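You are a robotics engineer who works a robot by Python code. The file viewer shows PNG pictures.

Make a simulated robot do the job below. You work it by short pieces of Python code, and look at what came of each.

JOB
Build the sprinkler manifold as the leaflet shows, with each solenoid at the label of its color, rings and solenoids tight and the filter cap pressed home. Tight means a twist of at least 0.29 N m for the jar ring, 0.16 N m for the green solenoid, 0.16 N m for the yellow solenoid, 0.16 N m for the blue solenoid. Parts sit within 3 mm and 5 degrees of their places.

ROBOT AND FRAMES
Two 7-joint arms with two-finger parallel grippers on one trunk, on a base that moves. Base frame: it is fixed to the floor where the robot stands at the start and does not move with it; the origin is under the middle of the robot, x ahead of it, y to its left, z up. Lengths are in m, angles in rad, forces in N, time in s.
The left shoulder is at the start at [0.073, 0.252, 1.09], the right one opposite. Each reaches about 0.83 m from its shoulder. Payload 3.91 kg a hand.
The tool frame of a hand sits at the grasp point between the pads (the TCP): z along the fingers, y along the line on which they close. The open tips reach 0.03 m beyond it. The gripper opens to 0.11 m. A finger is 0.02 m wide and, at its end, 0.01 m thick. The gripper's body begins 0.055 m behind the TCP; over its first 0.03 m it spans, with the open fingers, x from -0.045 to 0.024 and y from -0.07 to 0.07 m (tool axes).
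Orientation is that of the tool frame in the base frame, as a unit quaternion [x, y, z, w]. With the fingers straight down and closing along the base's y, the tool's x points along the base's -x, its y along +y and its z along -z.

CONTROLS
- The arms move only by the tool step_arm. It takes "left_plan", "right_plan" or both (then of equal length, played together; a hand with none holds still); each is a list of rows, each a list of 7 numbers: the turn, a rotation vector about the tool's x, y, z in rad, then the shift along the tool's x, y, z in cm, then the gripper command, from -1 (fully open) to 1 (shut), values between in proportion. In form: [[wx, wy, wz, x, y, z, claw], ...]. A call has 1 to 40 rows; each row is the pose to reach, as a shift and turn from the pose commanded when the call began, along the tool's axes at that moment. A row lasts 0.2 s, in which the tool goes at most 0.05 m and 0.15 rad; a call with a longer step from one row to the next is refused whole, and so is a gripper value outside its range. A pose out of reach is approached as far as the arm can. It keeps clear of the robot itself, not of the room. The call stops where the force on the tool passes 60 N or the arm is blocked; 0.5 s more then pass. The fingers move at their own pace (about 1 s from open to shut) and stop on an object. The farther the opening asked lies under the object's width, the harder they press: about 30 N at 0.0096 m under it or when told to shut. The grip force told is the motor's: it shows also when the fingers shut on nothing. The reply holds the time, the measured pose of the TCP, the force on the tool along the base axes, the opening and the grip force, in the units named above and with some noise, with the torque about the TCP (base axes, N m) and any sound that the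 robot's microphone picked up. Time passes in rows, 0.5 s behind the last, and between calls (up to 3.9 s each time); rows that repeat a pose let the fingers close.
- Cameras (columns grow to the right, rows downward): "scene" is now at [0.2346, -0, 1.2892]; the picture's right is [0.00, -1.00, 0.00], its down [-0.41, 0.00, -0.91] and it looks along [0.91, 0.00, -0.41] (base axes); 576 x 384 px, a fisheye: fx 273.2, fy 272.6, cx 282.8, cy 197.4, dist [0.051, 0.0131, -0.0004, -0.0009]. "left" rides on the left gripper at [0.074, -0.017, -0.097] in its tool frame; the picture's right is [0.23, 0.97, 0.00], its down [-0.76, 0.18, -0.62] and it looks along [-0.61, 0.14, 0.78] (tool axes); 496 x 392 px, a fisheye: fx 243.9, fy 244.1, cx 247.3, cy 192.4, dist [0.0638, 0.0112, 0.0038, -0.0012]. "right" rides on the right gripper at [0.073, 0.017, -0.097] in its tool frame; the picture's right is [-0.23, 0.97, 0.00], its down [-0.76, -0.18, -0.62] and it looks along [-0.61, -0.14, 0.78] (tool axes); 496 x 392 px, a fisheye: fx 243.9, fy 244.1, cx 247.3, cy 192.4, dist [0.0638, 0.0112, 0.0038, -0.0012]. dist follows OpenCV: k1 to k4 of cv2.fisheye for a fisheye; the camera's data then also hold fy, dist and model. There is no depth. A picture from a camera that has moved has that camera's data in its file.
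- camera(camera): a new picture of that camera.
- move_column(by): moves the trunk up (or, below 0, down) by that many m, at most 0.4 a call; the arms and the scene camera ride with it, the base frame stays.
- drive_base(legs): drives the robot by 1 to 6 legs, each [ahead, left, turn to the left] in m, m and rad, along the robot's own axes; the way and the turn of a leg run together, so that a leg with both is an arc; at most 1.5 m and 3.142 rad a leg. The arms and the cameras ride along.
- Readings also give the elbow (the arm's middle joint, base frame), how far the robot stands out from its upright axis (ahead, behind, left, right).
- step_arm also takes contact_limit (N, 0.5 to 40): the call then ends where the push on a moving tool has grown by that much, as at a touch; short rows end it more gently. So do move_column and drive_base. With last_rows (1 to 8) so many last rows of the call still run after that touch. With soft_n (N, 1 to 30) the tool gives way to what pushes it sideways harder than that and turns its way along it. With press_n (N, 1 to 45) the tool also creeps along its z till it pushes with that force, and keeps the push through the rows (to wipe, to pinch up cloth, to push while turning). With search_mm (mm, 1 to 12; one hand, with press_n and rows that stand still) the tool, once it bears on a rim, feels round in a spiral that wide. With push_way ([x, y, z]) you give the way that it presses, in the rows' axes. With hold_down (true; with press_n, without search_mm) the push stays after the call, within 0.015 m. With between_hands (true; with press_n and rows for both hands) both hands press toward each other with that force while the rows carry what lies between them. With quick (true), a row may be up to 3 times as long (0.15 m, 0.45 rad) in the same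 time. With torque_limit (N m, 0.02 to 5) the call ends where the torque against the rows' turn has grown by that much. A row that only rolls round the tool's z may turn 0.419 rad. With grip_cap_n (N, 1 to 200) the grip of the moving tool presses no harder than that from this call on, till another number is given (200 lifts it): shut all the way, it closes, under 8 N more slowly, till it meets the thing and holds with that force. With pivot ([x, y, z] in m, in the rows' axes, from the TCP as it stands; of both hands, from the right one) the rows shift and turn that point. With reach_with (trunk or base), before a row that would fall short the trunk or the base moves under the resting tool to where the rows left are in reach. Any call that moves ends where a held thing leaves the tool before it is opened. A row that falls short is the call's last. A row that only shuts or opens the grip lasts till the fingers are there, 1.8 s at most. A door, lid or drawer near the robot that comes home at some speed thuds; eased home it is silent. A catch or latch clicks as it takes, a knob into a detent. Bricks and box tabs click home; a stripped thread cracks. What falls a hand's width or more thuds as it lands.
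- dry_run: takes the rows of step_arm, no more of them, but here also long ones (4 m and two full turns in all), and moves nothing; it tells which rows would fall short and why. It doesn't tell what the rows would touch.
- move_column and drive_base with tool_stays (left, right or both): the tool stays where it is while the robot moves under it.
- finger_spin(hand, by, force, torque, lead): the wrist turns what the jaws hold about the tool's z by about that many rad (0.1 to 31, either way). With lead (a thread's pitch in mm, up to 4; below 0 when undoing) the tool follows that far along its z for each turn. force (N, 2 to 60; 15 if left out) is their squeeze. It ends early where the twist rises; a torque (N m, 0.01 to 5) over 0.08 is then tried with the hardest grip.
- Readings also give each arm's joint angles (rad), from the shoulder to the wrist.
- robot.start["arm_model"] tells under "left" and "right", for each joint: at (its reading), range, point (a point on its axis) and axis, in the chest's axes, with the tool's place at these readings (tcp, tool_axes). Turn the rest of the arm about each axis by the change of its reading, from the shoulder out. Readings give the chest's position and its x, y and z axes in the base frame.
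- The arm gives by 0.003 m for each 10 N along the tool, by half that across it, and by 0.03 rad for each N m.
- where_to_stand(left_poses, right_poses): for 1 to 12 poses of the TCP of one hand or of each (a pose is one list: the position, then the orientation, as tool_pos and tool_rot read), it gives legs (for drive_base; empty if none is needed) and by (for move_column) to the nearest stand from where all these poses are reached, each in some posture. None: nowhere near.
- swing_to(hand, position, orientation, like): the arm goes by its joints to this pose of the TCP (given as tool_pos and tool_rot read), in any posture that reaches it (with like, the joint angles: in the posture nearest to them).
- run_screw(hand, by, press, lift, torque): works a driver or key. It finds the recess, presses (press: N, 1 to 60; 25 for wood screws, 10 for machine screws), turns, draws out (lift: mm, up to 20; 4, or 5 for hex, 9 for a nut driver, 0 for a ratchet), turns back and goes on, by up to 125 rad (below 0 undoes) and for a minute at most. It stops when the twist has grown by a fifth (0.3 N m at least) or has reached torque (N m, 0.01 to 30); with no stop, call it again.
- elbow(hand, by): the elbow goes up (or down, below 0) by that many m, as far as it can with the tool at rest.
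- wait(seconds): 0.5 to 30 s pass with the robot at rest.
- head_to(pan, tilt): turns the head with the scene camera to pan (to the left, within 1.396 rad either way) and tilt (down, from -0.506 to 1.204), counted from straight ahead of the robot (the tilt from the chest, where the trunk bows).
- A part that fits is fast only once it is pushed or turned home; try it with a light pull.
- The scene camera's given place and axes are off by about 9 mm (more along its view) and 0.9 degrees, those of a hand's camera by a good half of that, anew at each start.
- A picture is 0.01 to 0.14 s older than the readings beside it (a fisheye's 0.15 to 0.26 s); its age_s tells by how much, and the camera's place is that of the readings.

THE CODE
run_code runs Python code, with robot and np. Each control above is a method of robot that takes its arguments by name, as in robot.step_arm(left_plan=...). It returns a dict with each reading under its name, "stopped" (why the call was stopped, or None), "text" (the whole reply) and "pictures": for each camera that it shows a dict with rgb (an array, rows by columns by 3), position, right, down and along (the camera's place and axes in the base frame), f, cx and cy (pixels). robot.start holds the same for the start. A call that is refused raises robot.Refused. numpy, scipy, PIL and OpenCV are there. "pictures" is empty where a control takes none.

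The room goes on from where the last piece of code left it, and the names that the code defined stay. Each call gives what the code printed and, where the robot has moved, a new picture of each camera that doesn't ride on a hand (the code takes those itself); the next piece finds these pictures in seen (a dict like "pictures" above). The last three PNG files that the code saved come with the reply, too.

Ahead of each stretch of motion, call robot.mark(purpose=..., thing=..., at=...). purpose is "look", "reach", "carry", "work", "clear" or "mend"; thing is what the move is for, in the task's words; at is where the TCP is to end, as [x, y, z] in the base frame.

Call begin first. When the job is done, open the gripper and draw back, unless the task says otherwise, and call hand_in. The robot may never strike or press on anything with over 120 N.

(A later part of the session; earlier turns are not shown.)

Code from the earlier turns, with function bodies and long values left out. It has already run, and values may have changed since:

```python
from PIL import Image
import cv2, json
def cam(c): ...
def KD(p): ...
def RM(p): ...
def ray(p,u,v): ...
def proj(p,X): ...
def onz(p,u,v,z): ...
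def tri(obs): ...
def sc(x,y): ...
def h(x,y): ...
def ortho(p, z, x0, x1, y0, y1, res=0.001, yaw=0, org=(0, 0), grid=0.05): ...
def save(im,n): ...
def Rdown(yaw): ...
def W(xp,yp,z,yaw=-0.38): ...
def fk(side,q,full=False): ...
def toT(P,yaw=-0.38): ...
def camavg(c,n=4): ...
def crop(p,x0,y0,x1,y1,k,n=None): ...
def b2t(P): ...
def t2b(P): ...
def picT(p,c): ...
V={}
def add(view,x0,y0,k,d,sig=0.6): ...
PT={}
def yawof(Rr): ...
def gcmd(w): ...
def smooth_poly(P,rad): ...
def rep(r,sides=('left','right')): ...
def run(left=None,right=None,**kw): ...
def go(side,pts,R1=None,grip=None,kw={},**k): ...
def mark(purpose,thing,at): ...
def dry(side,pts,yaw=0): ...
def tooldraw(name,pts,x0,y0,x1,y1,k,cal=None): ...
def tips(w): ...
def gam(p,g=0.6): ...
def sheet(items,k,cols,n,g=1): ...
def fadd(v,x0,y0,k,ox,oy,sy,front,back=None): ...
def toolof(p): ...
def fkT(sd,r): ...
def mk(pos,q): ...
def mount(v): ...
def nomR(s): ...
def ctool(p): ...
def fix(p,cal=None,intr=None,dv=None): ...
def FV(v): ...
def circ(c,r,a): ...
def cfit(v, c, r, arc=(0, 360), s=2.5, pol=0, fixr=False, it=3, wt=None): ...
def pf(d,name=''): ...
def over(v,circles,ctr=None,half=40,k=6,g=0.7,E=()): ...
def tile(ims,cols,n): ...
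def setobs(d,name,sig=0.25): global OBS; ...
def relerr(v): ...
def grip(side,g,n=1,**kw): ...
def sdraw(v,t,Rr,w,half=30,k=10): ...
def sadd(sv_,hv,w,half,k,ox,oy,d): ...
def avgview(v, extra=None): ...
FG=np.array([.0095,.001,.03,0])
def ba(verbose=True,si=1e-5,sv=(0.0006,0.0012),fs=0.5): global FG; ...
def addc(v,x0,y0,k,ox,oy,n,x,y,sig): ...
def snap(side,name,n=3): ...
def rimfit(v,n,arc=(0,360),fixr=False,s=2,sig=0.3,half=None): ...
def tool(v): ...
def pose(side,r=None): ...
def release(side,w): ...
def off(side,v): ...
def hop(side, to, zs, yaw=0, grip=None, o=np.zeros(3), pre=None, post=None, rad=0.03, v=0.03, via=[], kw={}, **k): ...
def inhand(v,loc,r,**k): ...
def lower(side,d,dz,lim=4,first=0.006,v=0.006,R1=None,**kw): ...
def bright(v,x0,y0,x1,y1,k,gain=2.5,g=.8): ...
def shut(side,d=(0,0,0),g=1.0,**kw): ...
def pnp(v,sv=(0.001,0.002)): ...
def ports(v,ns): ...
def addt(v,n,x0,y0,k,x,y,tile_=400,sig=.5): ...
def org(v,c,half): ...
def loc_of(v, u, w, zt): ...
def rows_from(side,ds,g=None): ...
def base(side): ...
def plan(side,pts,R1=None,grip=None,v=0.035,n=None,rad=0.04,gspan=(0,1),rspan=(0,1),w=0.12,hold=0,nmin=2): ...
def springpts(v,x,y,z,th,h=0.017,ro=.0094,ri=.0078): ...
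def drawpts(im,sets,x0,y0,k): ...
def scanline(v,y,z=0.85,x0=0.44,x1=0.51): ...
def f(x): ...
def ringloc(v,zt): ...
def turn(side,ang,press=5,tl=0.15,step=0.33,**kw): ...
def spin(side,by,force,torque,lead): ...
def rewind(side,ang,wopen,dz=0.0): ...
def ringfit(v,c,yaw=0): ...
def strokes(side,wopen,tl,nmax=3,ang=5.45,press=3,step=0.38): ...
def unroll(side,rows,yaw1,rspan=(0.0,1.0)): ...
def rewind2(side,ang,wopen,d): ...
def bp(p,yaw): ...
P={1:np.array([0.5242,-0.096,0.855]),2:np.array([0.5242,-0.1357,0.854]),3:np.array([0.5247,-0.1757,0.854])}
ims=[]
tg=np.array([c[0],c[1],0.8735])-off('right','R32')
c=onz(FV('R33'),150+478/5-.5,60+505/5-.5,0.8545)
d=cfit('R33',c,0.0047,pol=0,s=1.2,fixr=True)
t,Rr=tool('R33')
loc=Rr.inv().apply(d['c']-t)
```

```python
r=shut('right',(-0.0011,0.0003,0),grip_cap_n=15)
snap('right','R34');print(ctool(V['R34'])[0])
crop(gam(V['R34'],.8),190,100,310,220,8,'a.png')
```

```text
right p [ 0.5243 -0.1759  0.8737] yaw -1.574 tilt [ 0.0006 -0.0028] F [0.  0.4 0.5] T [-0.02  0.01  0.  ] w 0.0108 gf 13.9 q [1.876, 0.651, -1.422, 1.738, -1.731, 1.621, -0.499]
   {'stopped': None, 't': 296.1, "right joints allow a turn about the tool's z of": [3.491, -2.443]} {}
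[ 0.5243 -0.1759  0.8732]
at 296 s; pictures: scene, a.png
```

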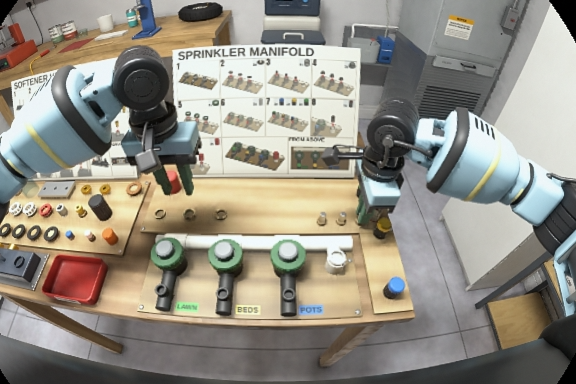

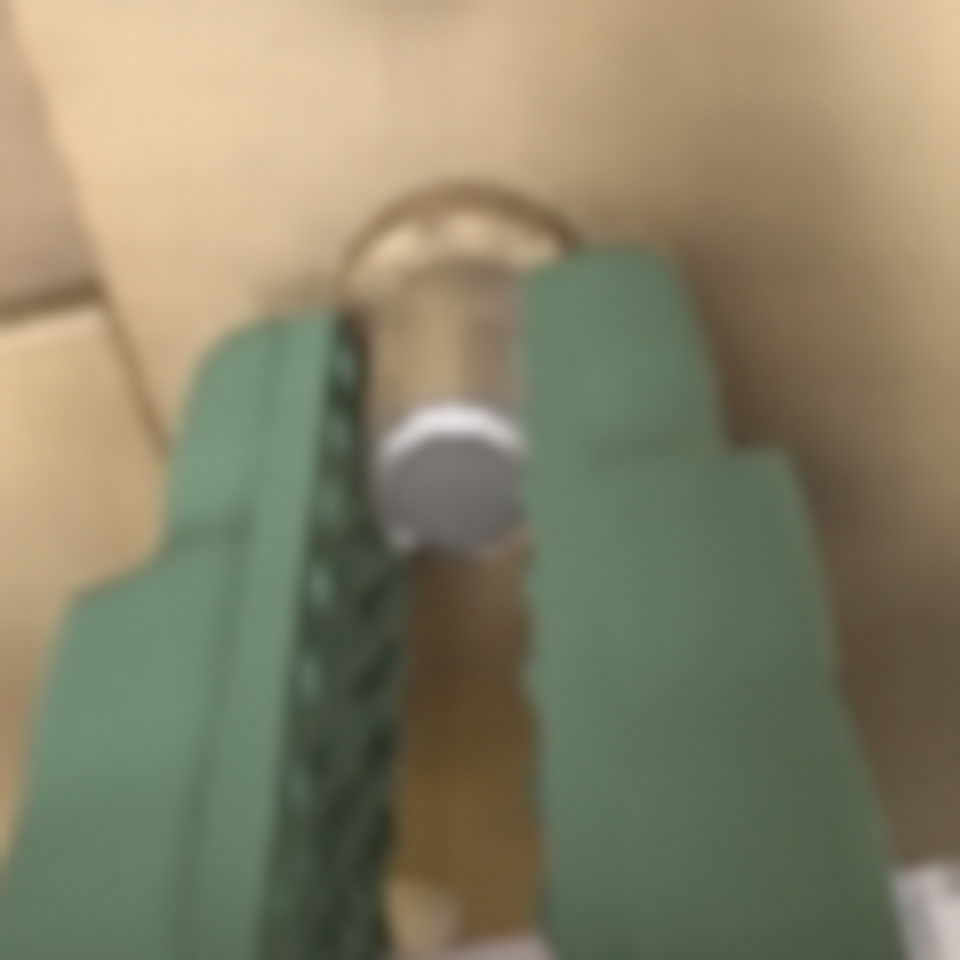

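```python
zP=0.8735
mark('carry','first plunger',[0.3607,-0.0244,0.90])
r=hop('right',[0.3607,-0.0244,0.926],0.934,-np.pi/2,v=.035,rad=.025)
snap('right','R35');print(ctool(V['R35'])[0])
t=ctool(V['R35'])[0]
im=over('R35',[(PT['O3'],0.0097),(PT['O3'],0.0072),(t-[0,0,0.019],0.0047),(t-[0,0,0.045],0.006)],half=55,k=9,g=.8)
tile([im],1,'a.png')
```

```text
right p [ 0.3602 -0.0236  0.9254] yaw -1.564 tilt [-0.0045  0.0005] F [-0.6 -0.2 -0.6] T [-0.01  0.   -0.02] w 0.0108 gf 14.6 q [1.962, 0.316, -1.428, 2.119, -1.614, 1.719, 0.213]
   {'stopped': None, 't': 298.9, "right joints allow a turn about the tool's z of": [2.793, -3.142]} {}
[ 0.3602 -0.0243  0.9252]
at 299 s; pictures: scene, a.png
```

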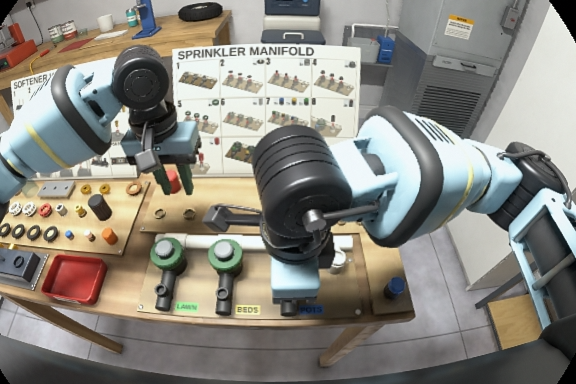

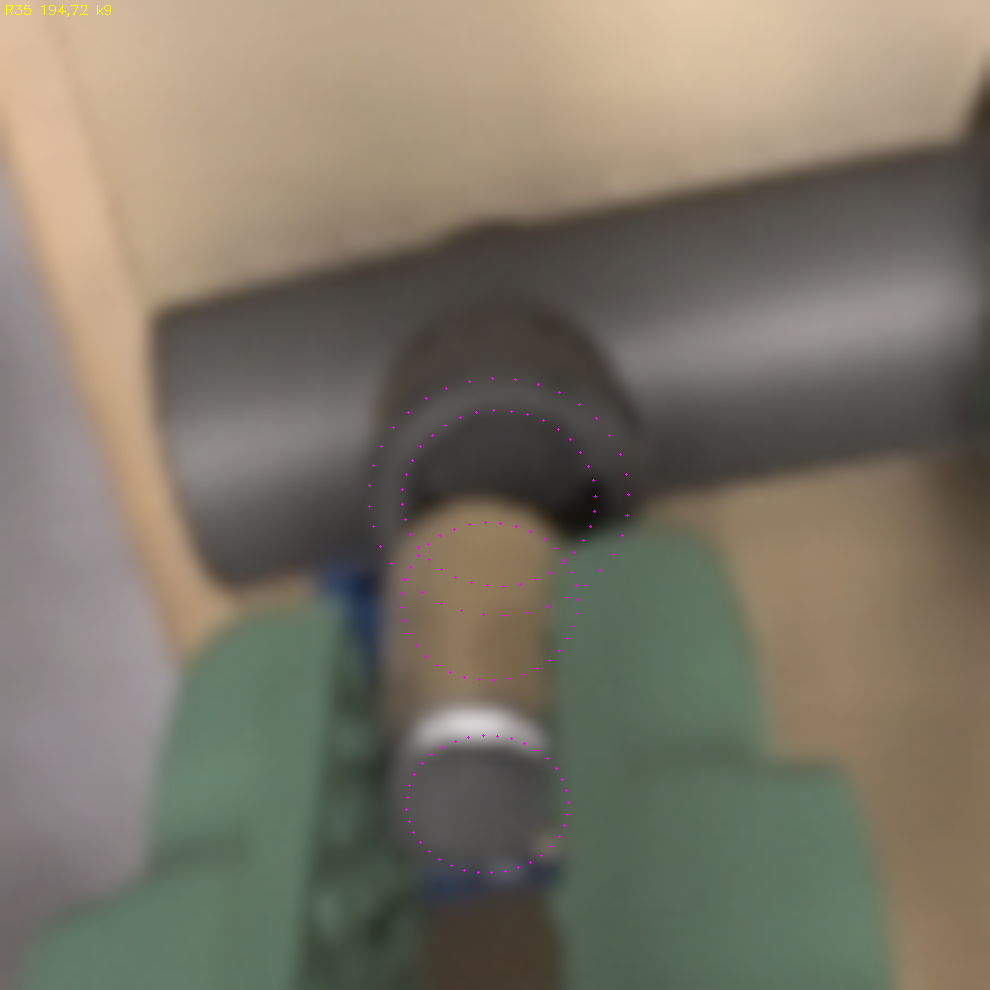

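```python
ims=[]
for v in ('R34','R35'):
    a=V[v]['rgb'].astype(float);sub=a[115:180,222:275]
    g=(np.clip(sub/np.percentile(sub,99.5),0,1)**.75*255).astype(np.uint8)
    im=np.array(Image.fromarray(g).resize((53*14,65*14),Image.BICUBIC))
    for y in range(0,910,70): cv2.line(im,(340,y),(360,y),(255,0,255),1)
    ims.append(im)
tile(ims,2,'a.png')
for v in ('R34','R35'):
    a=V[v]['rgb'].astype(float).mean(2)
    print(v,np.round(a[120:175,245:249].mean(1)).astype(int).tolist())
snap('scene','S10');crop(gam(V['S10'],.8),305,195,395,245,14,'b.png')
```

```text
R34 [160, 152, 133, 112, 103, 106, 123, 146, 158, 157, 150, 134, 114, 102, 102, 106, 111, 116, 119, 121, 121, 120, 122, 122, 124, 125, 126, 127, 128, 130, 155, 196, 218, 194, 139, 102, 97, 98, 97, 95, 92, 90, 88, 86, 85, 83, 81, 76, 68, 59, 54, 53, 52, 52, 51]
R35 [43, 42, 41, 40, 38, 35, 37, 56, 83, 99, 104, 104, 102, 101, 100, 100, 100, 100, 99, 97, 96, 93, 91, 90, 90, 91, 92, 94, 93, 95, 123, 174, 201, 176, 114, 65, 59, 63, 64, 65, 64, 63, 63, 62, 62, 61, 59, 56, 54, 48, 43, 41, 41, 40, 39]
at 299 s; pictures: a.png, b.png
```

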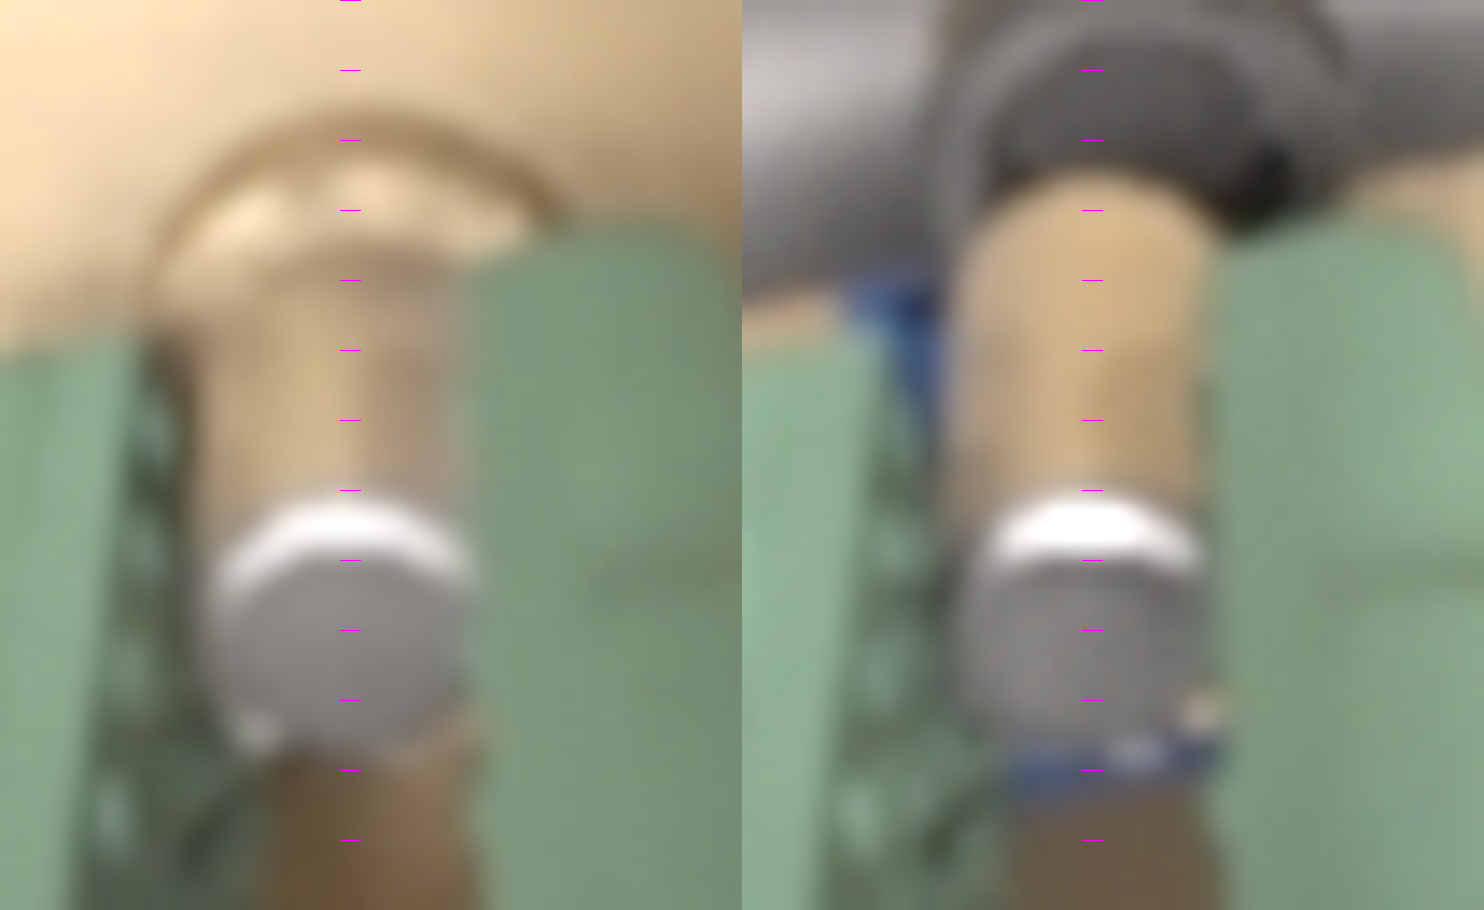

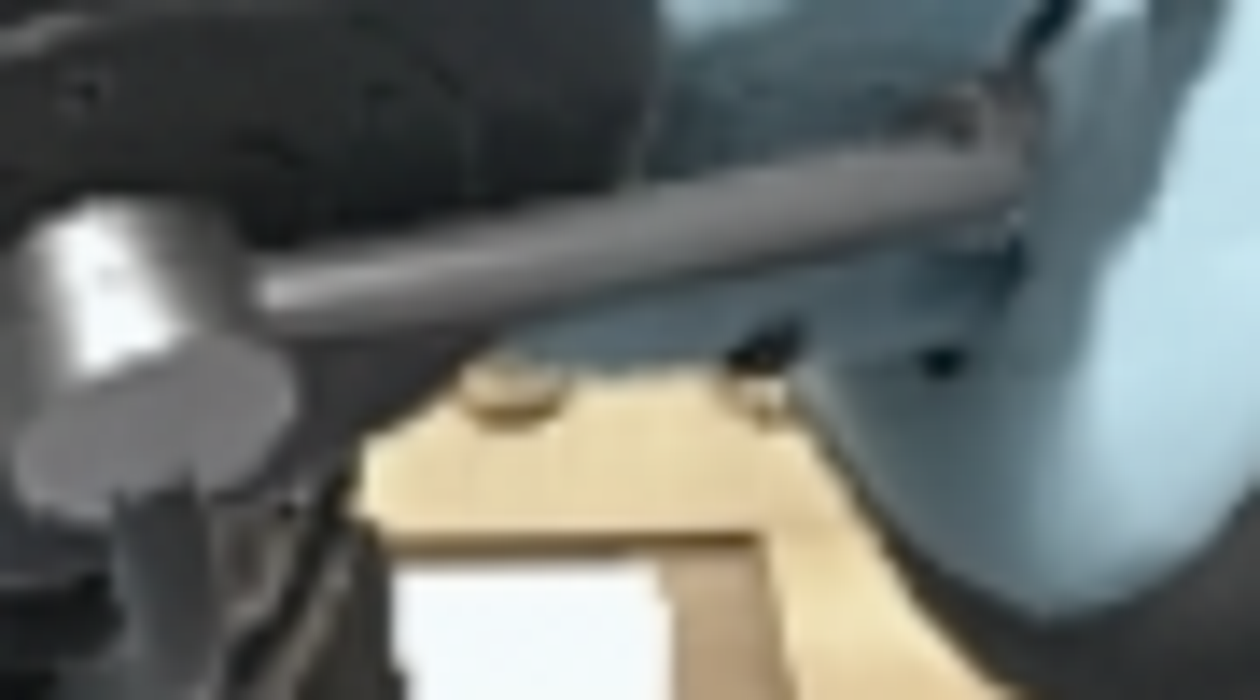

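```python
v='R35'
a=cfit(v,PT['O3'],0.0073,pol=1,s=2.5,arc=(5,175),fixr=True);pf(a,'port inner')
a2=cfit(v,PT['O3'],0.0097,pol=-1,s=2,arc=(20,170),fixr=True);pf(a2,'port outer')
t,Rr=tool(v);print(t,Rr.apply([0,0,1]))
for zb,rr in ((0.045,0.006),(0.044,0.006),(0.045,0.005)):
    b=cfit(v,t+[0,0.002,-zb],rr,pol=-1,s=2.5,arc=(40,160),fixr=True);pf(b,'bottom')
for zt in (0.019,0.016):
    c=cfit(v,t+[0,(0.019-zt)*.6,-zt],0.0047,pol=1,s=1.5,arc=(50,140),fixr=True);pf(c,'top')
for vv in('R32','R33','R34'):
    d=cfit(vv,[0.5247,-0.174,0.8285],0.009,pol=1,s=2.5,arc=(20,160),fixr=False);pf(d,'collar');print(tool(vv)[0])
im=over(v,[(a['c'],0.0097),(a['c'],0.0073),(b['c'],0.005),(c['c'],0.0047)],half=45,k=11,g=.6,E=[a['E'],b['E']])
tile([im],1,'a.png')
```

```text
port inner R35 c [ 0.3611 -0.0246  0.8628] r 7.30 rms 0.16 n 32/34
port outer R35 c [ 0.3613 -0.0249  0.8628] r 9.70 rms 0.29 n 26/30
[ 0.3602 -0.0243  0.9252] [-0.0026  0.0021 -1.    ]
bottom R35 c [ 0.3599 -0.0228  0.8802] r 6.00 rms 0.14 n 24/24
bottom R35 c [ 0.36   -0.0223  0.8812] r 6.00 rms 0.14 n 24/24
bottom R35 c [ 0.3596 -0.0163  0.8802] r 5.00 rms 0.19 n 8/24
top R35 c [ 0.3594 -0.0243  0.9062] r 4.70 rms 0.13 n 14/18
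top R35 c [ 0.3599 -0.0226  0.9092] r 4.70 rms 0.11 n 14/18
collar R32 c [ 0.5247 -0.1751  0.8285] r 10.59 rms 0.14 n 28/28
[ 0.5227 -0.1755  0.9028]
collar R33 c [ 0.5253 -0.1754  0.8285] r 10.27 rms 0.14 n 26/28
[ 0.5265 -0.1764  0.873 ]
collar R34 c [ 0.5246 -0.1754  0.8285] r 10.22 rms 0.14 n 28/28
[ 0.5243 -0.1759  0.8732]
at 299 s; pictures: a.png
```

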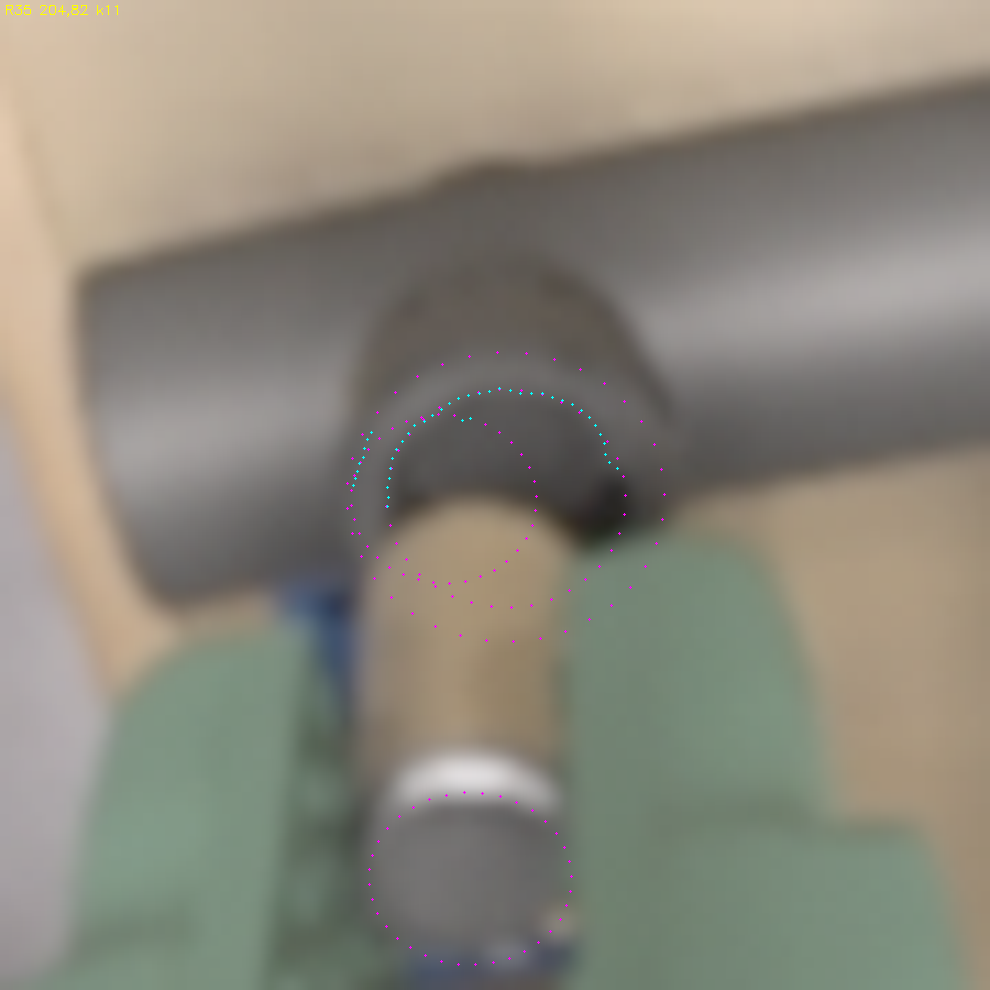

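```python
r=lower('right',(0.0012,-0.0016),0.030,lim=3,first=0.008,v=0.007)
p=pose('right')[0]; print('plunger bottom',p[2]-0.045)
snap('right','R36');t=ctool(V['R36'])[0];print(t)
im=over('R36',[(PT['O3'],0.0097),(PT['O3'],0.0073)],half=45,k=11,g=.6)
tile([im],1,'a.png')
```

```text
right p [ 0.3612 -0.0262  0.9093] yaw -1.565 tilt [-0.0023  0.0038] F [ 0.   1.1 -0.1] T [ 0.04 -0.    0.  ] w 0.0108 gf 13.8 q [1.932, 0.326, -1.454, 2.121, -1.656, 1.7, 0.201]
   {'stopped': "stopped in row 5 (right hand): the force on the tool changed by as much as was asked; the commanded pose now lies on the row's line, as far along as the tool got", 't': 300.5, "right joints allow a turn about the tool's z of": [2.793, -3.142], 'stopped in row 5 (right hand)': "the force on the tool changed by as much as was asked; the commanded pose now lies on the row's line, as far along as the tool got"} {}
plunger bottom 0.8643
[ 0.3618 -0.0264  0.9083]
at 300 s; pictures: scene, a.png
```

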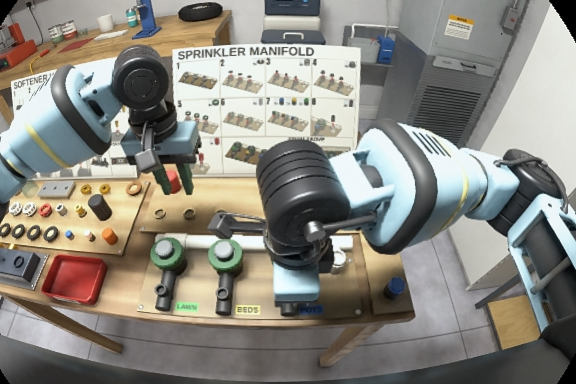

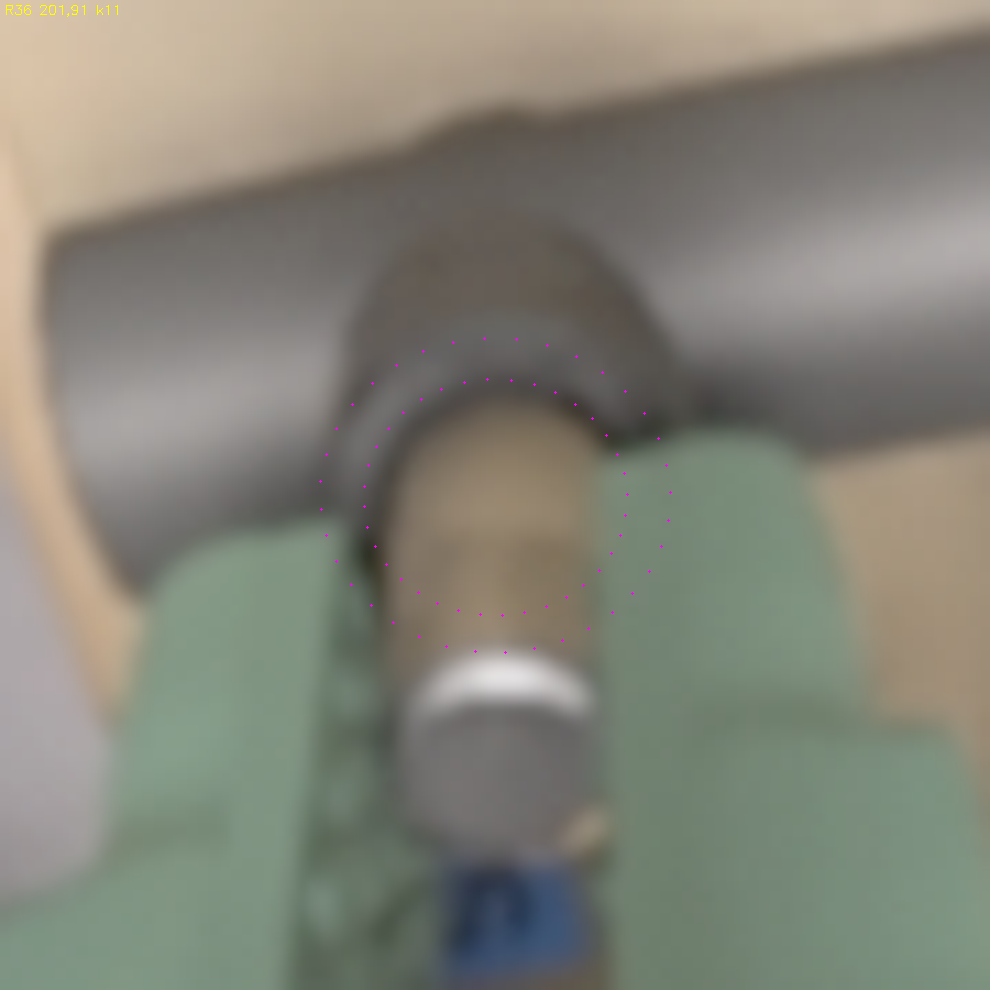

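```python
v='R36'
a=cfit(v,PT['O3'],0.0073,pol=1,s=1.2,arc=(45,185),fixr=True);pf(a,'port inner')
a2=cfit(v,PT['O3'],0.0100,pol=-1,s=1.5,arc=(40,185),fixr=True);pf(a2,'port outer')
t,Rr=tool(v);print(t,Rr.apply([0,0,1]))
for zb,rr in ((0.045,0.006),(0.044,0.006),(0.046,0.006)):
    b=cfit(v,t+[0,0.0018,-zb],rr,pol=-1,s=1.2,arc=(50,170),fixr=True,wt=[1,0,-1]);pf(b,'bottom')
a2_=cfit('R35',PT['O3'],0.0100,pol=-1,s=1.5,arc=(40,185),fixr=True);pf(a2_,'port outer R35')
im=over(v,[(a['c'],0.010),(a['c'],0.0073),(b['c'],0.006)],half=25,k=20,g=.5,E=[a['E'],a2['E'],b['E']])
tile([im],1,'a.png')
```

```text
port inner R36 c [ 0.3614 -0.0245  0.8628] r 7.30 rms 0.15 n 24/28
port outer R36 c [ 0.3619 -0.0249  0.8628] r 10.00 rms 0.15 n 13/29
[ 0.3618 -0.0264  0.9083] [-0.0015  0.0036 -1.    ]
bottom R36 c [ 0.3615 -0.0248  0.8633] r 6.00 rms 0.29 n 20/24
bottom R36 c [ 0.3616 -0.0244  0.8643] r 6.00 rms 0.27 n 21/24
bottom R36 c [ 0.3614 -0.0253  0.8623] r 6.00 rms 0.26 n 20/24
port outer R35 R35 c [ 0.3613 -0.0253  0.8628] r 10.00 rms 0.36 n 27/29
at 300 s; pictures: a.png
```

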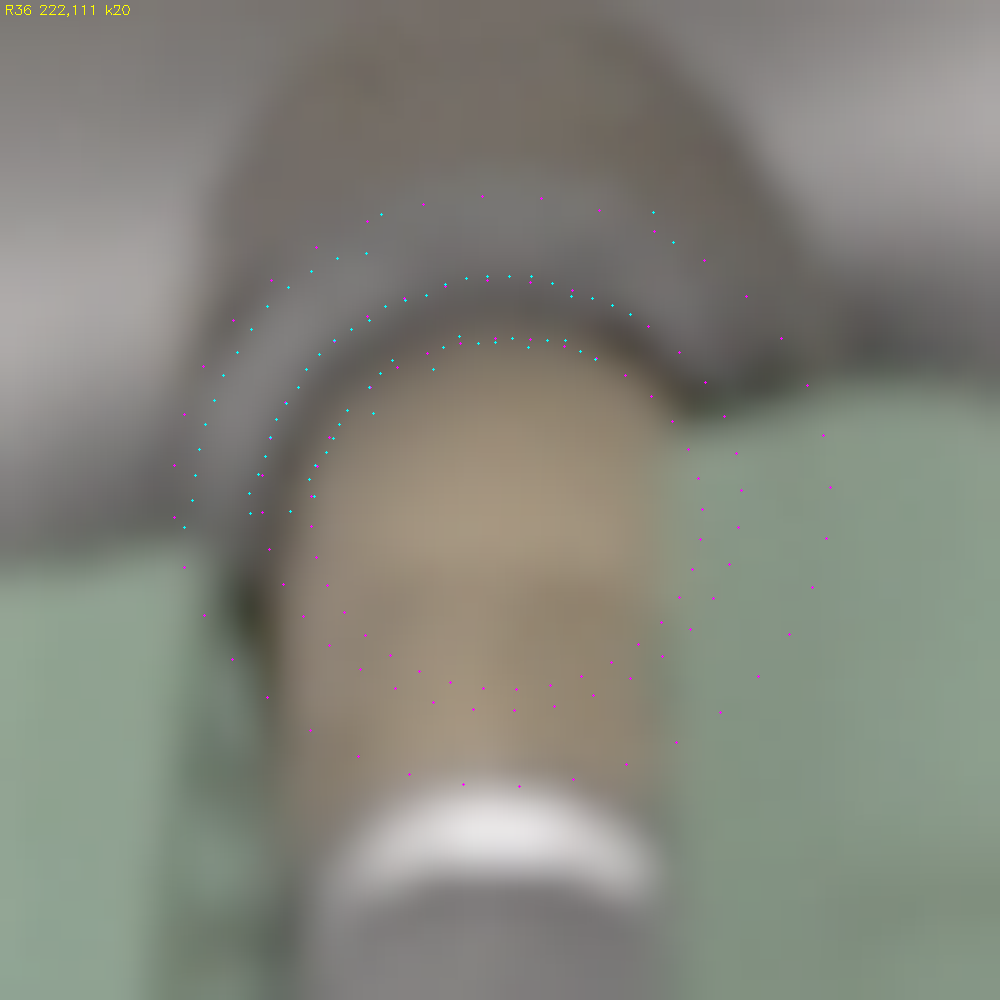

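```python
d=np.array([0.0,0.0009,0])
r=run(right=rows_from('right',[d+[0,0,.0003],d+[0,0,-.002],d+[0,0,-.0045],d+[0,0,-.007],d+[0,0,-.0095],d+[0,0,-.012]]),contact_limit=3)
p=pose('right')[0]; print('plunger bottom',p[2]-0.045)
snap('right','R37');t=ctool(V['R37'])[0];print(t)
im=over('R37',[(PT['O3'],0.0097),(PT['O3'],0.0073)],half=45,k=11,g=.6)
tile([im],1,'a.png')
```

```text
right p [ 0.36   -0.0258  0.8979] yaw -1.565 tilt [-0.0023  0.0038] F [-0.3 -0.3  0.6] T [ 0.    0.   -0.01] w 0.0108 gf 13.8 q [1.916, 0.326, -1.471, 2.119, -1.681, 1.689, 0.199]
   {'stopped': "stopped in row 6 (right hand): the force on the tool changed by as much as was asked; the commanded pose now lies on the row's line, as far along as the tool got", 't': 302.4, "right joints allow a turn about the tool's z of": [2.793, -3.142], 'stopped in row 6 (right hand)': "the force on the tool changed by as much as was asked; the commanded pose now lies on the row's line, as far along as the tool got"} {}
plunger bottom 0.8529
[ 0.3607 -0.0257  0.8977]
at 302 s; pictures: scene, a.png
```

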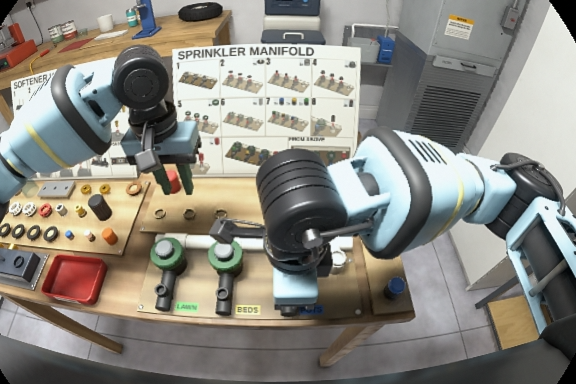

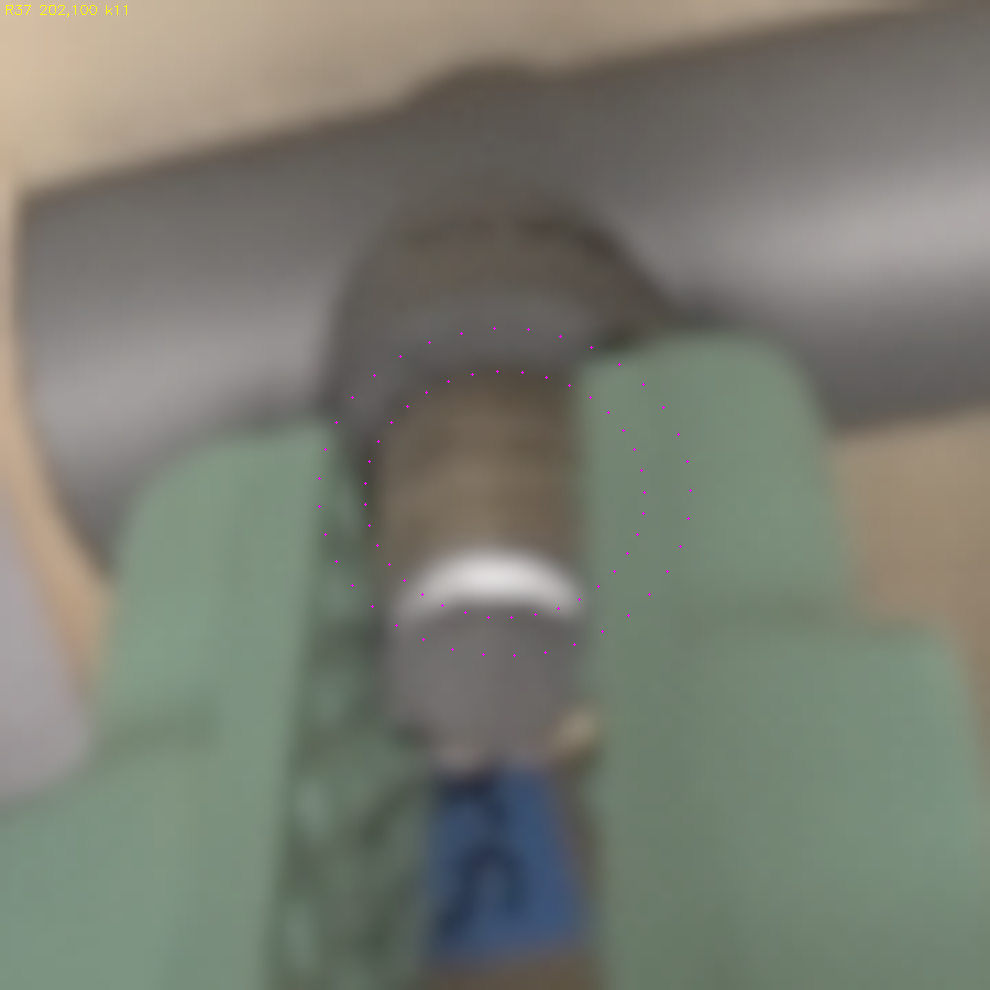

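```python
mark('reach','second plunger',[0.5247,-0.135,0.874])
r=hop('right',[0.5247,-0.1352,0.901],0.936,-np.pi/2,pre=gcmd(0.026),v=.035,rad=.025)
snap('right','R38');t=ctool(V['R38'])[0];print(t)
def plung(v,xy,yaw=-90):
    c=cfit(v,[xy[0],xy[1],0.8565],0.0047,pol=0,s=2,fixr=True);pf(c,'top')
    d=cfit(v,[xy[0],xy[1],0.8285],0.0103,pol=1,s=2.5,arc=(yaw+180-70,yaw+180+70),fixr=True);pf(d,'collar')
    return c,d
c,d=plung('R38',(0.5247,-0.135))
im=over('R38',[(c['c'],0.0047),(d['c'],0.0103)],half=60,k=8,g=.9,E=[c['E']])
tile([im],1,'a.png')
snap('scene','S11');crop(gam(V['S11'],.8),130,190,420,330,5,'b.png')
```

```text
right p [ 0.526 -0.135  0.901] yaw -1.571 tilt [ 0.0046 -0.0077] F [ 0.1 -0.7 -0.7] T [-0.01  0.02  0.  ] w 0.0259 gf 0.1 q [1.929, 0.543, -1.408, 1.7, -1.698, 1.674, -0.431]
   {'stopped': None, 't': 305.3, "right joints allow a turn about the tool's z of": [3.491, -2.443]} {}
[ 0.5264 -0.1358  0.9006]
top R38 c [ 0.5251 -0.1357  0.8565] r 4.70 rms 0.25 n 52/72
collar R38 c [ 0.525  -0.1357  0.8285] r 10.30 rms 0.12 n 28/28
at 305 s; pictures: scene, a.png, b.png
```

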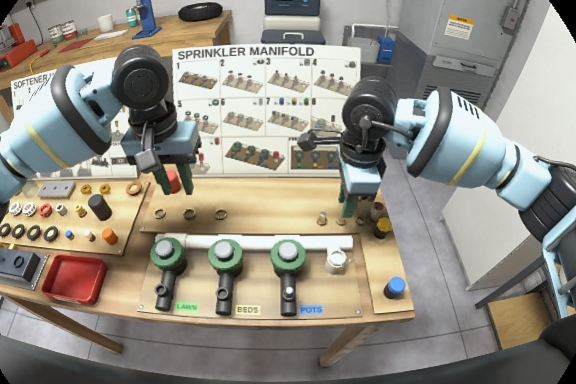

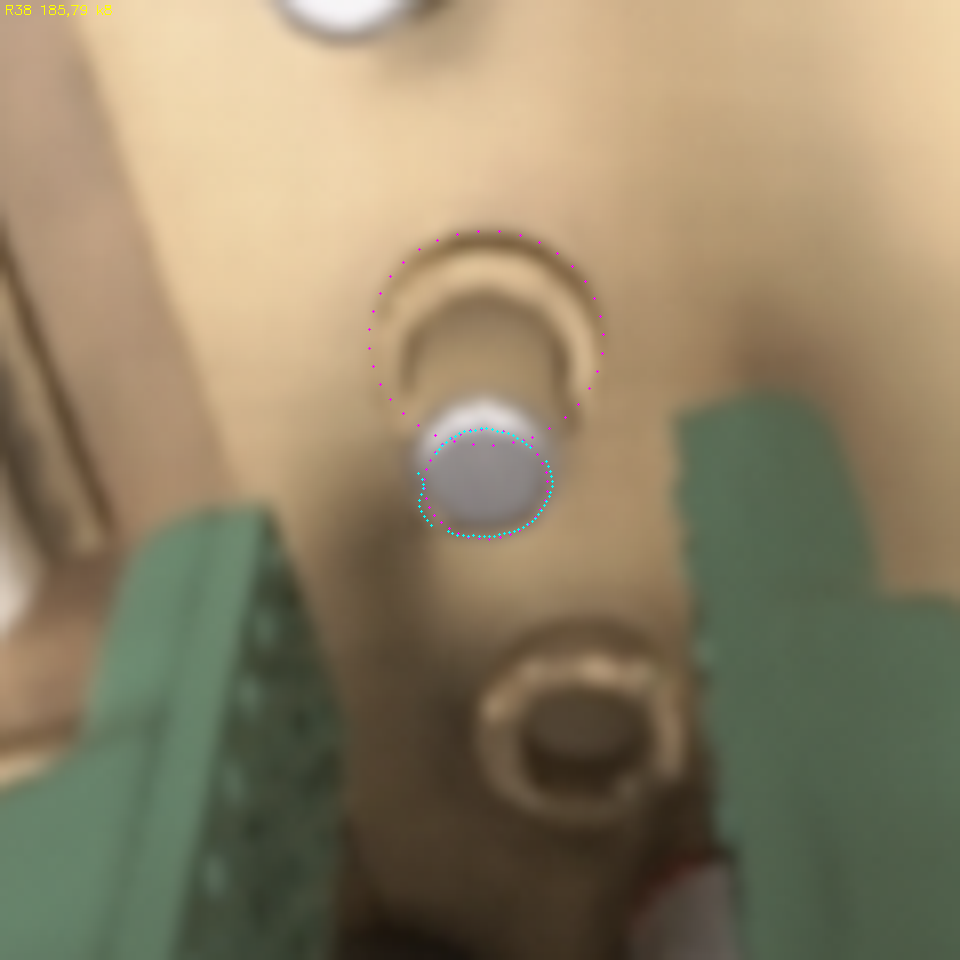

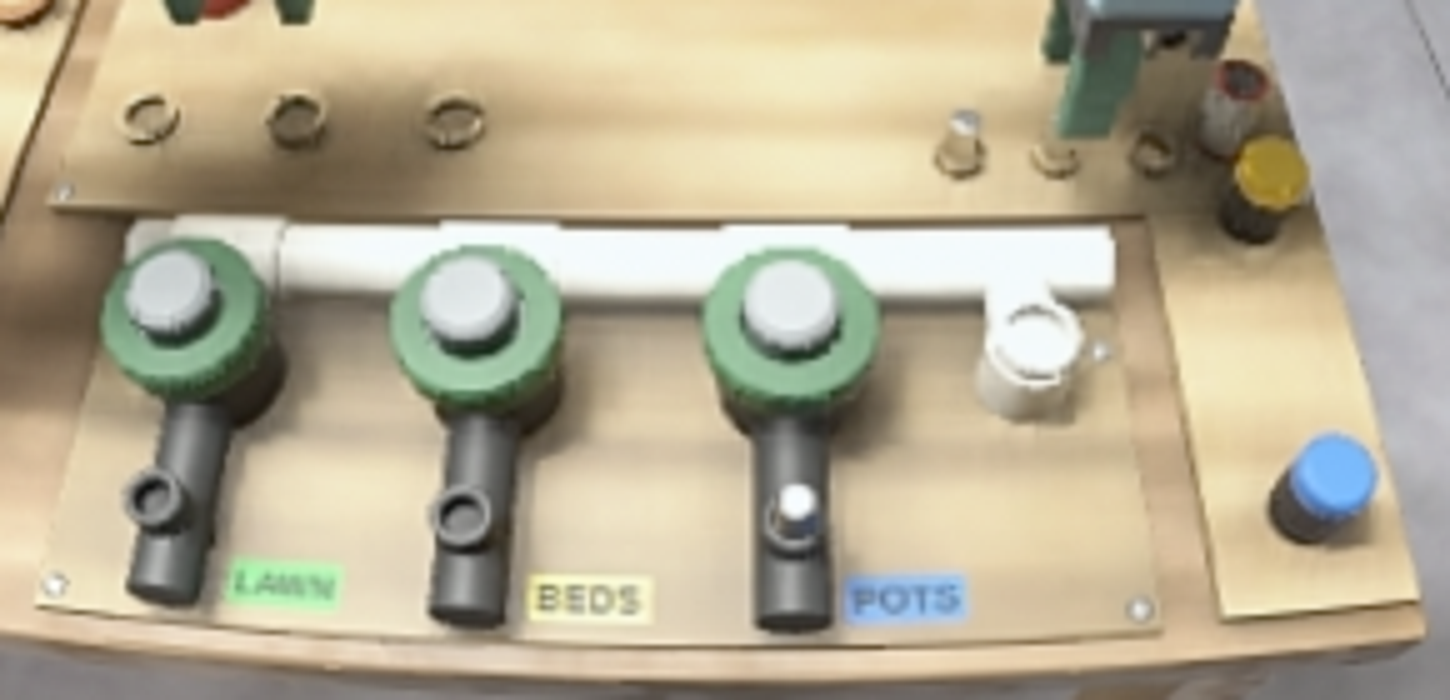

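```python
tg=np.array([0.5251,-0.1354,0.8737])-off('right','R38');print(tg)
r=go('right',[tg+[0,0,.018],tg],-np.pi/2,kw=dict(contact_limit=4),v=.012,rad=.005,rspan=(0,.4))
if not r['stopped']:
    snap('right','R39');t=ctool(V['R39'])[0];c,d=plung('R39',(0.5251,-0.1357));e=(c['c']+d['c'])/2-t;print(t,e)
    if abs(e[0])<0.003 and abs(e[1])<0.003:
        r=shut('right',(e[0]*.8,0,0) if abs(e[0])>0.0009 else (0,0,0),grip_cap_n=15)
        snap('right','R40');print(ctool(V['R40'])[0]);plung('R40',(0.5251,-0.1357))
        crop(gam(V['R40'],.8),190,100,310,220,8,'a.png')
```

```text
[ 0.5247 -0.1346  0.8741]
right p [ 0.5241 -0.135   0.876 ] yaw -1.572 tilt [-0.0034  0.0022] F [-0.4  0.2 -0.3] T [-0.03 -0.01  0.02] w 0.0259 gf 0.1 q [1.885, 0.548, -1.424, 1.698, -1.728, 1.634, -0.438]
   {'stopped': None, 't': 306.8, "right joints allow a turn about the tool's z of": [3.491, -2.443]} {}
top R39 c [ 0.524  -0.1362  0.8565] r 4.70 rms 0.53 n 30/72
collar R39 c [ 0.5253 -0.1348  0.8285] r 10.30 rms 0.28 n 28/28
[ 0.5242 -0.1349  0.8751] [ 0.0005 -0.0006 -0.0326]
right p [ 0.5242 -0.1349  0.8759] yaw -1.572 tilt [-0.0034  0.0022] F [ 0.  -0.3  0.2] T [-0.02 -0.01  0.06] w 0.0111 gf 13.6 q [1.885, 0.546, -1.424, 1.698, -1.728, 1.634, -0.438]
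   {'stopped': None, 't': 307.8, "right joints allow a turn about the tool's z of": [3.491, -2.443]} {'left_mean force': [-0.1, 0.01, 0.06], 'right_mean force': [-0.22, -0.24, 0.14]}
[ 0.5243 -0.1348  0.875 ]
top R40 c [ 0.5239 -0.1357  0.8565] r 4.70 rms 0.60 n 30/72
collar R40 c [ 0.5248 -0.1358  0.8285] r 10.30 rms 0.14 n 28/28
at 308 s; pictures: scene, a.png
```

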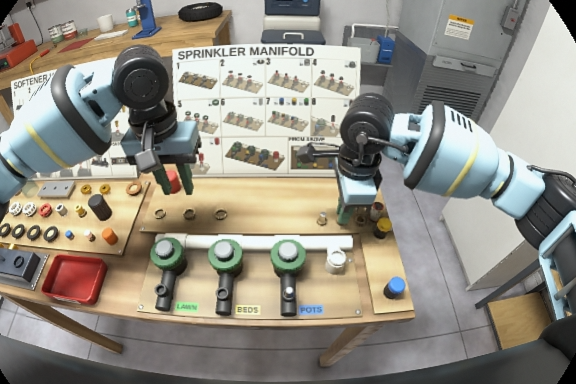

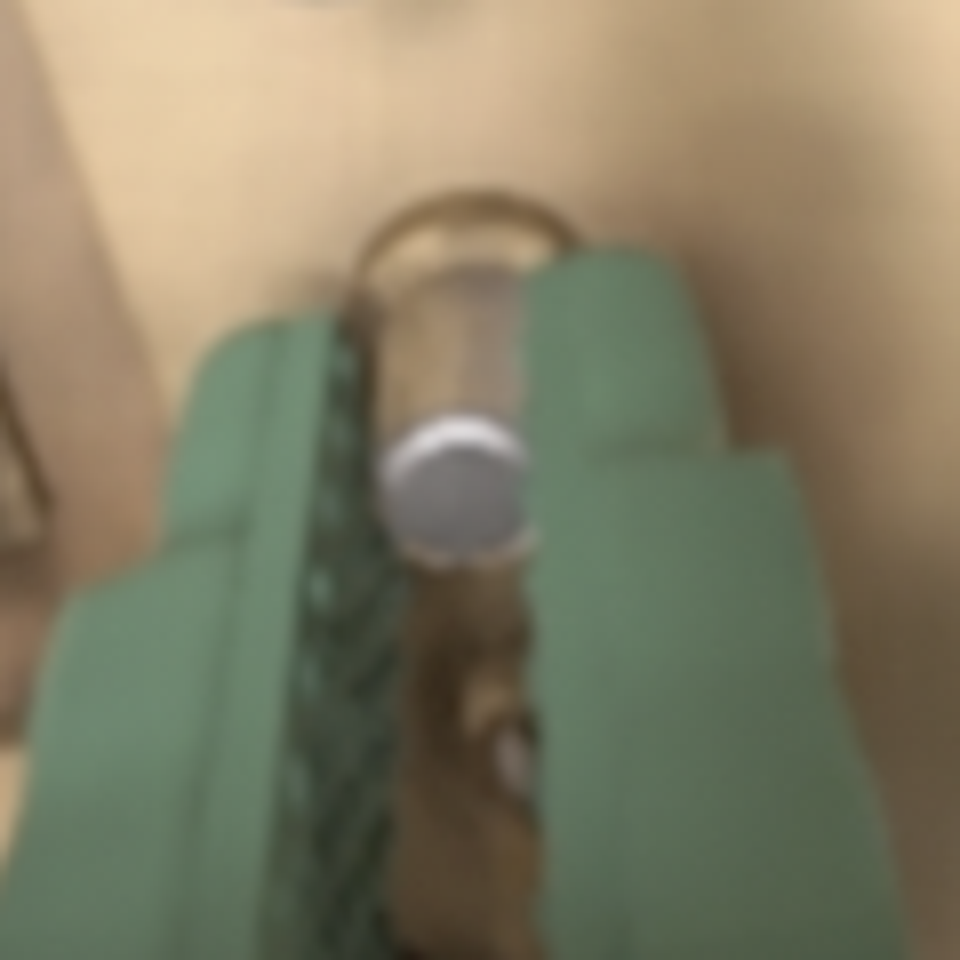

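```python
LP=0.0468
mark('carry','second plunger',[0.3606,0.0806,0.90])
r=go('right',[[0.5243,-0.1349,0.935],[0.45,-0.07,0.95],[0.37,0.02,0.948],[0.3606,0.0812,0.945],[0.3606,0.0812,0.926]],-np.pi/2,v=.037,rad=.03)
snap('right','R41')
def pfit(v,O,LP,yaw=-90):
    y_=yaw+180
    a=cfit(v,PT[O],0.0073,pol=1,s=2.5,arc=(y_-80,y_+80),fixr=True);pf(a,'port inner')
    t,Rr=tool(v);print('tool',t,Rr.apply([0,0,1]))
    b=cfit(v,t+[0,0,-LP],0.006,pol=-1,s=3,arc=(y_-50,y_+65),fixr=True);pf(b,'bottom')
    print('shift',a['c'][:2]-b['c'][:2])
    tile([over(v,[(a['c'],0.0097),(a['c'],0.0073),(b['c'],0.006)],half=45,k=11,g=.6,E=[a['E'],b['E']])],1,'a.png')
    return a,b
a,b=pfit('R41','O2',LP)
```

```text
right p [0.3599 0.082  0.9251] yaw -1.572 tilt [-0.0061  0.0016] F [ 0.7 -0.2 -0.7] T [-0.01 -0.   -0.02] w 0.0111 gf 13.8 q [1.974, -0.003, -1.449, 1.815, -1.644, 1.714, 0.237]
   {'stopped': None, 't': 310.7, "right joints allow a turn about the tool's z of": [2.793, -3.142]} {}
port inner R41 c [0.36   0.0822 0.8629] r 7.30 rms 0.52 n 23/32
tool [0.3608 0.0815 0.9247] [-0.0055  0.0024 -1.    ]
bottom R41 c [0.3603 0.081  0.8779] r 6.00 rms 0.14 n 23/23
shift [-0.0003  0.0012]
at 311 s; pictures: scene, a.png
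```

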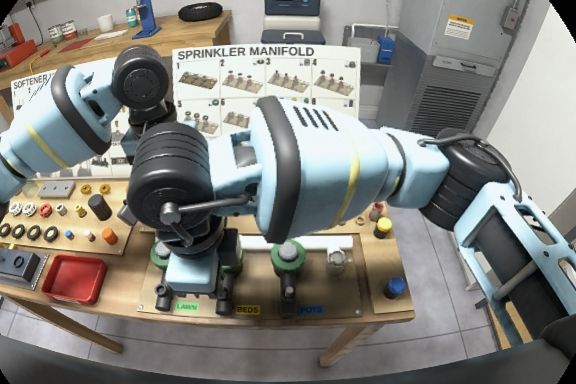

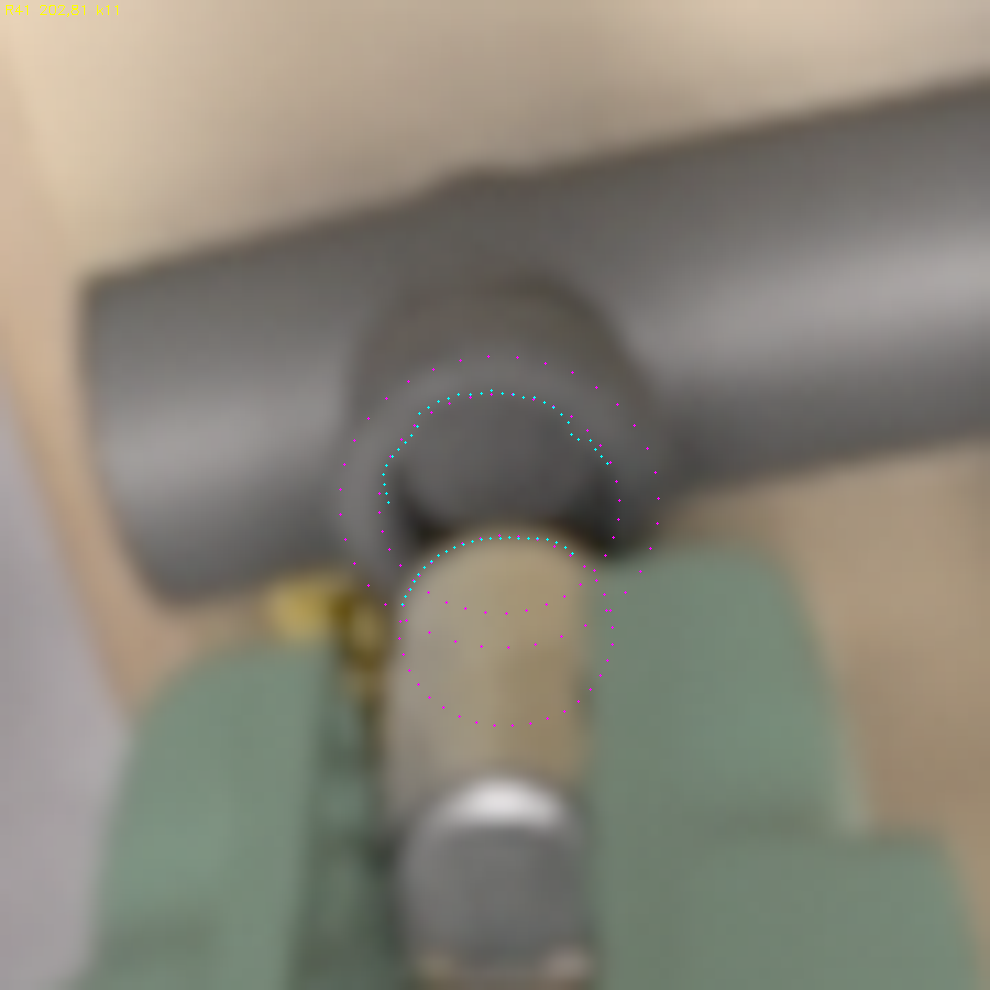

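```python
r=lower('right',(-0.0001,0.0016),0.0285,lim=3,first=0.008,v=0.007)
p=pose('right')[0]; print('plunger bottom',p[2]-LP)
snap('right','R42');t=ctool(V['R42'])[0];print(t)
im=over('R42',[(PT['O2'],0.0097),(PT['O2'],0.0073)],half=45,k=11,g=.6)
tile([im],1,'a.png')
```

```text
right p [0.3604 0.0815 0.91  ] yaw -1.572 tilt [-0.0034  0.0022] F [-0.5 -0.9 -0.1] T [-0.04 -0.02  0.02] w 0.0111 gf 13.3 q [1.953, -0.003, -1.475, 1.815, -1.672, 1.693, 0.236]
   {'stopped': "stopped in row 5 (right hand): the force on the tool changed by as much as was asked; the commanded pose now lies on the row's line, as far along as the tool got", 't': 312.3, "right joints allow a turn about the tool's z of": [2.793, -3.142], 'stopped in row 5 (right hand)': "the force on the tool changed by as much as was asked; the commanded pose now lies on the row's line, as far along as the tool got"} {}
plunger bottom 0.8632000000000001
[0.3608 0.082  0.91  ]
at 312 s; pictures: scene, a.png
```

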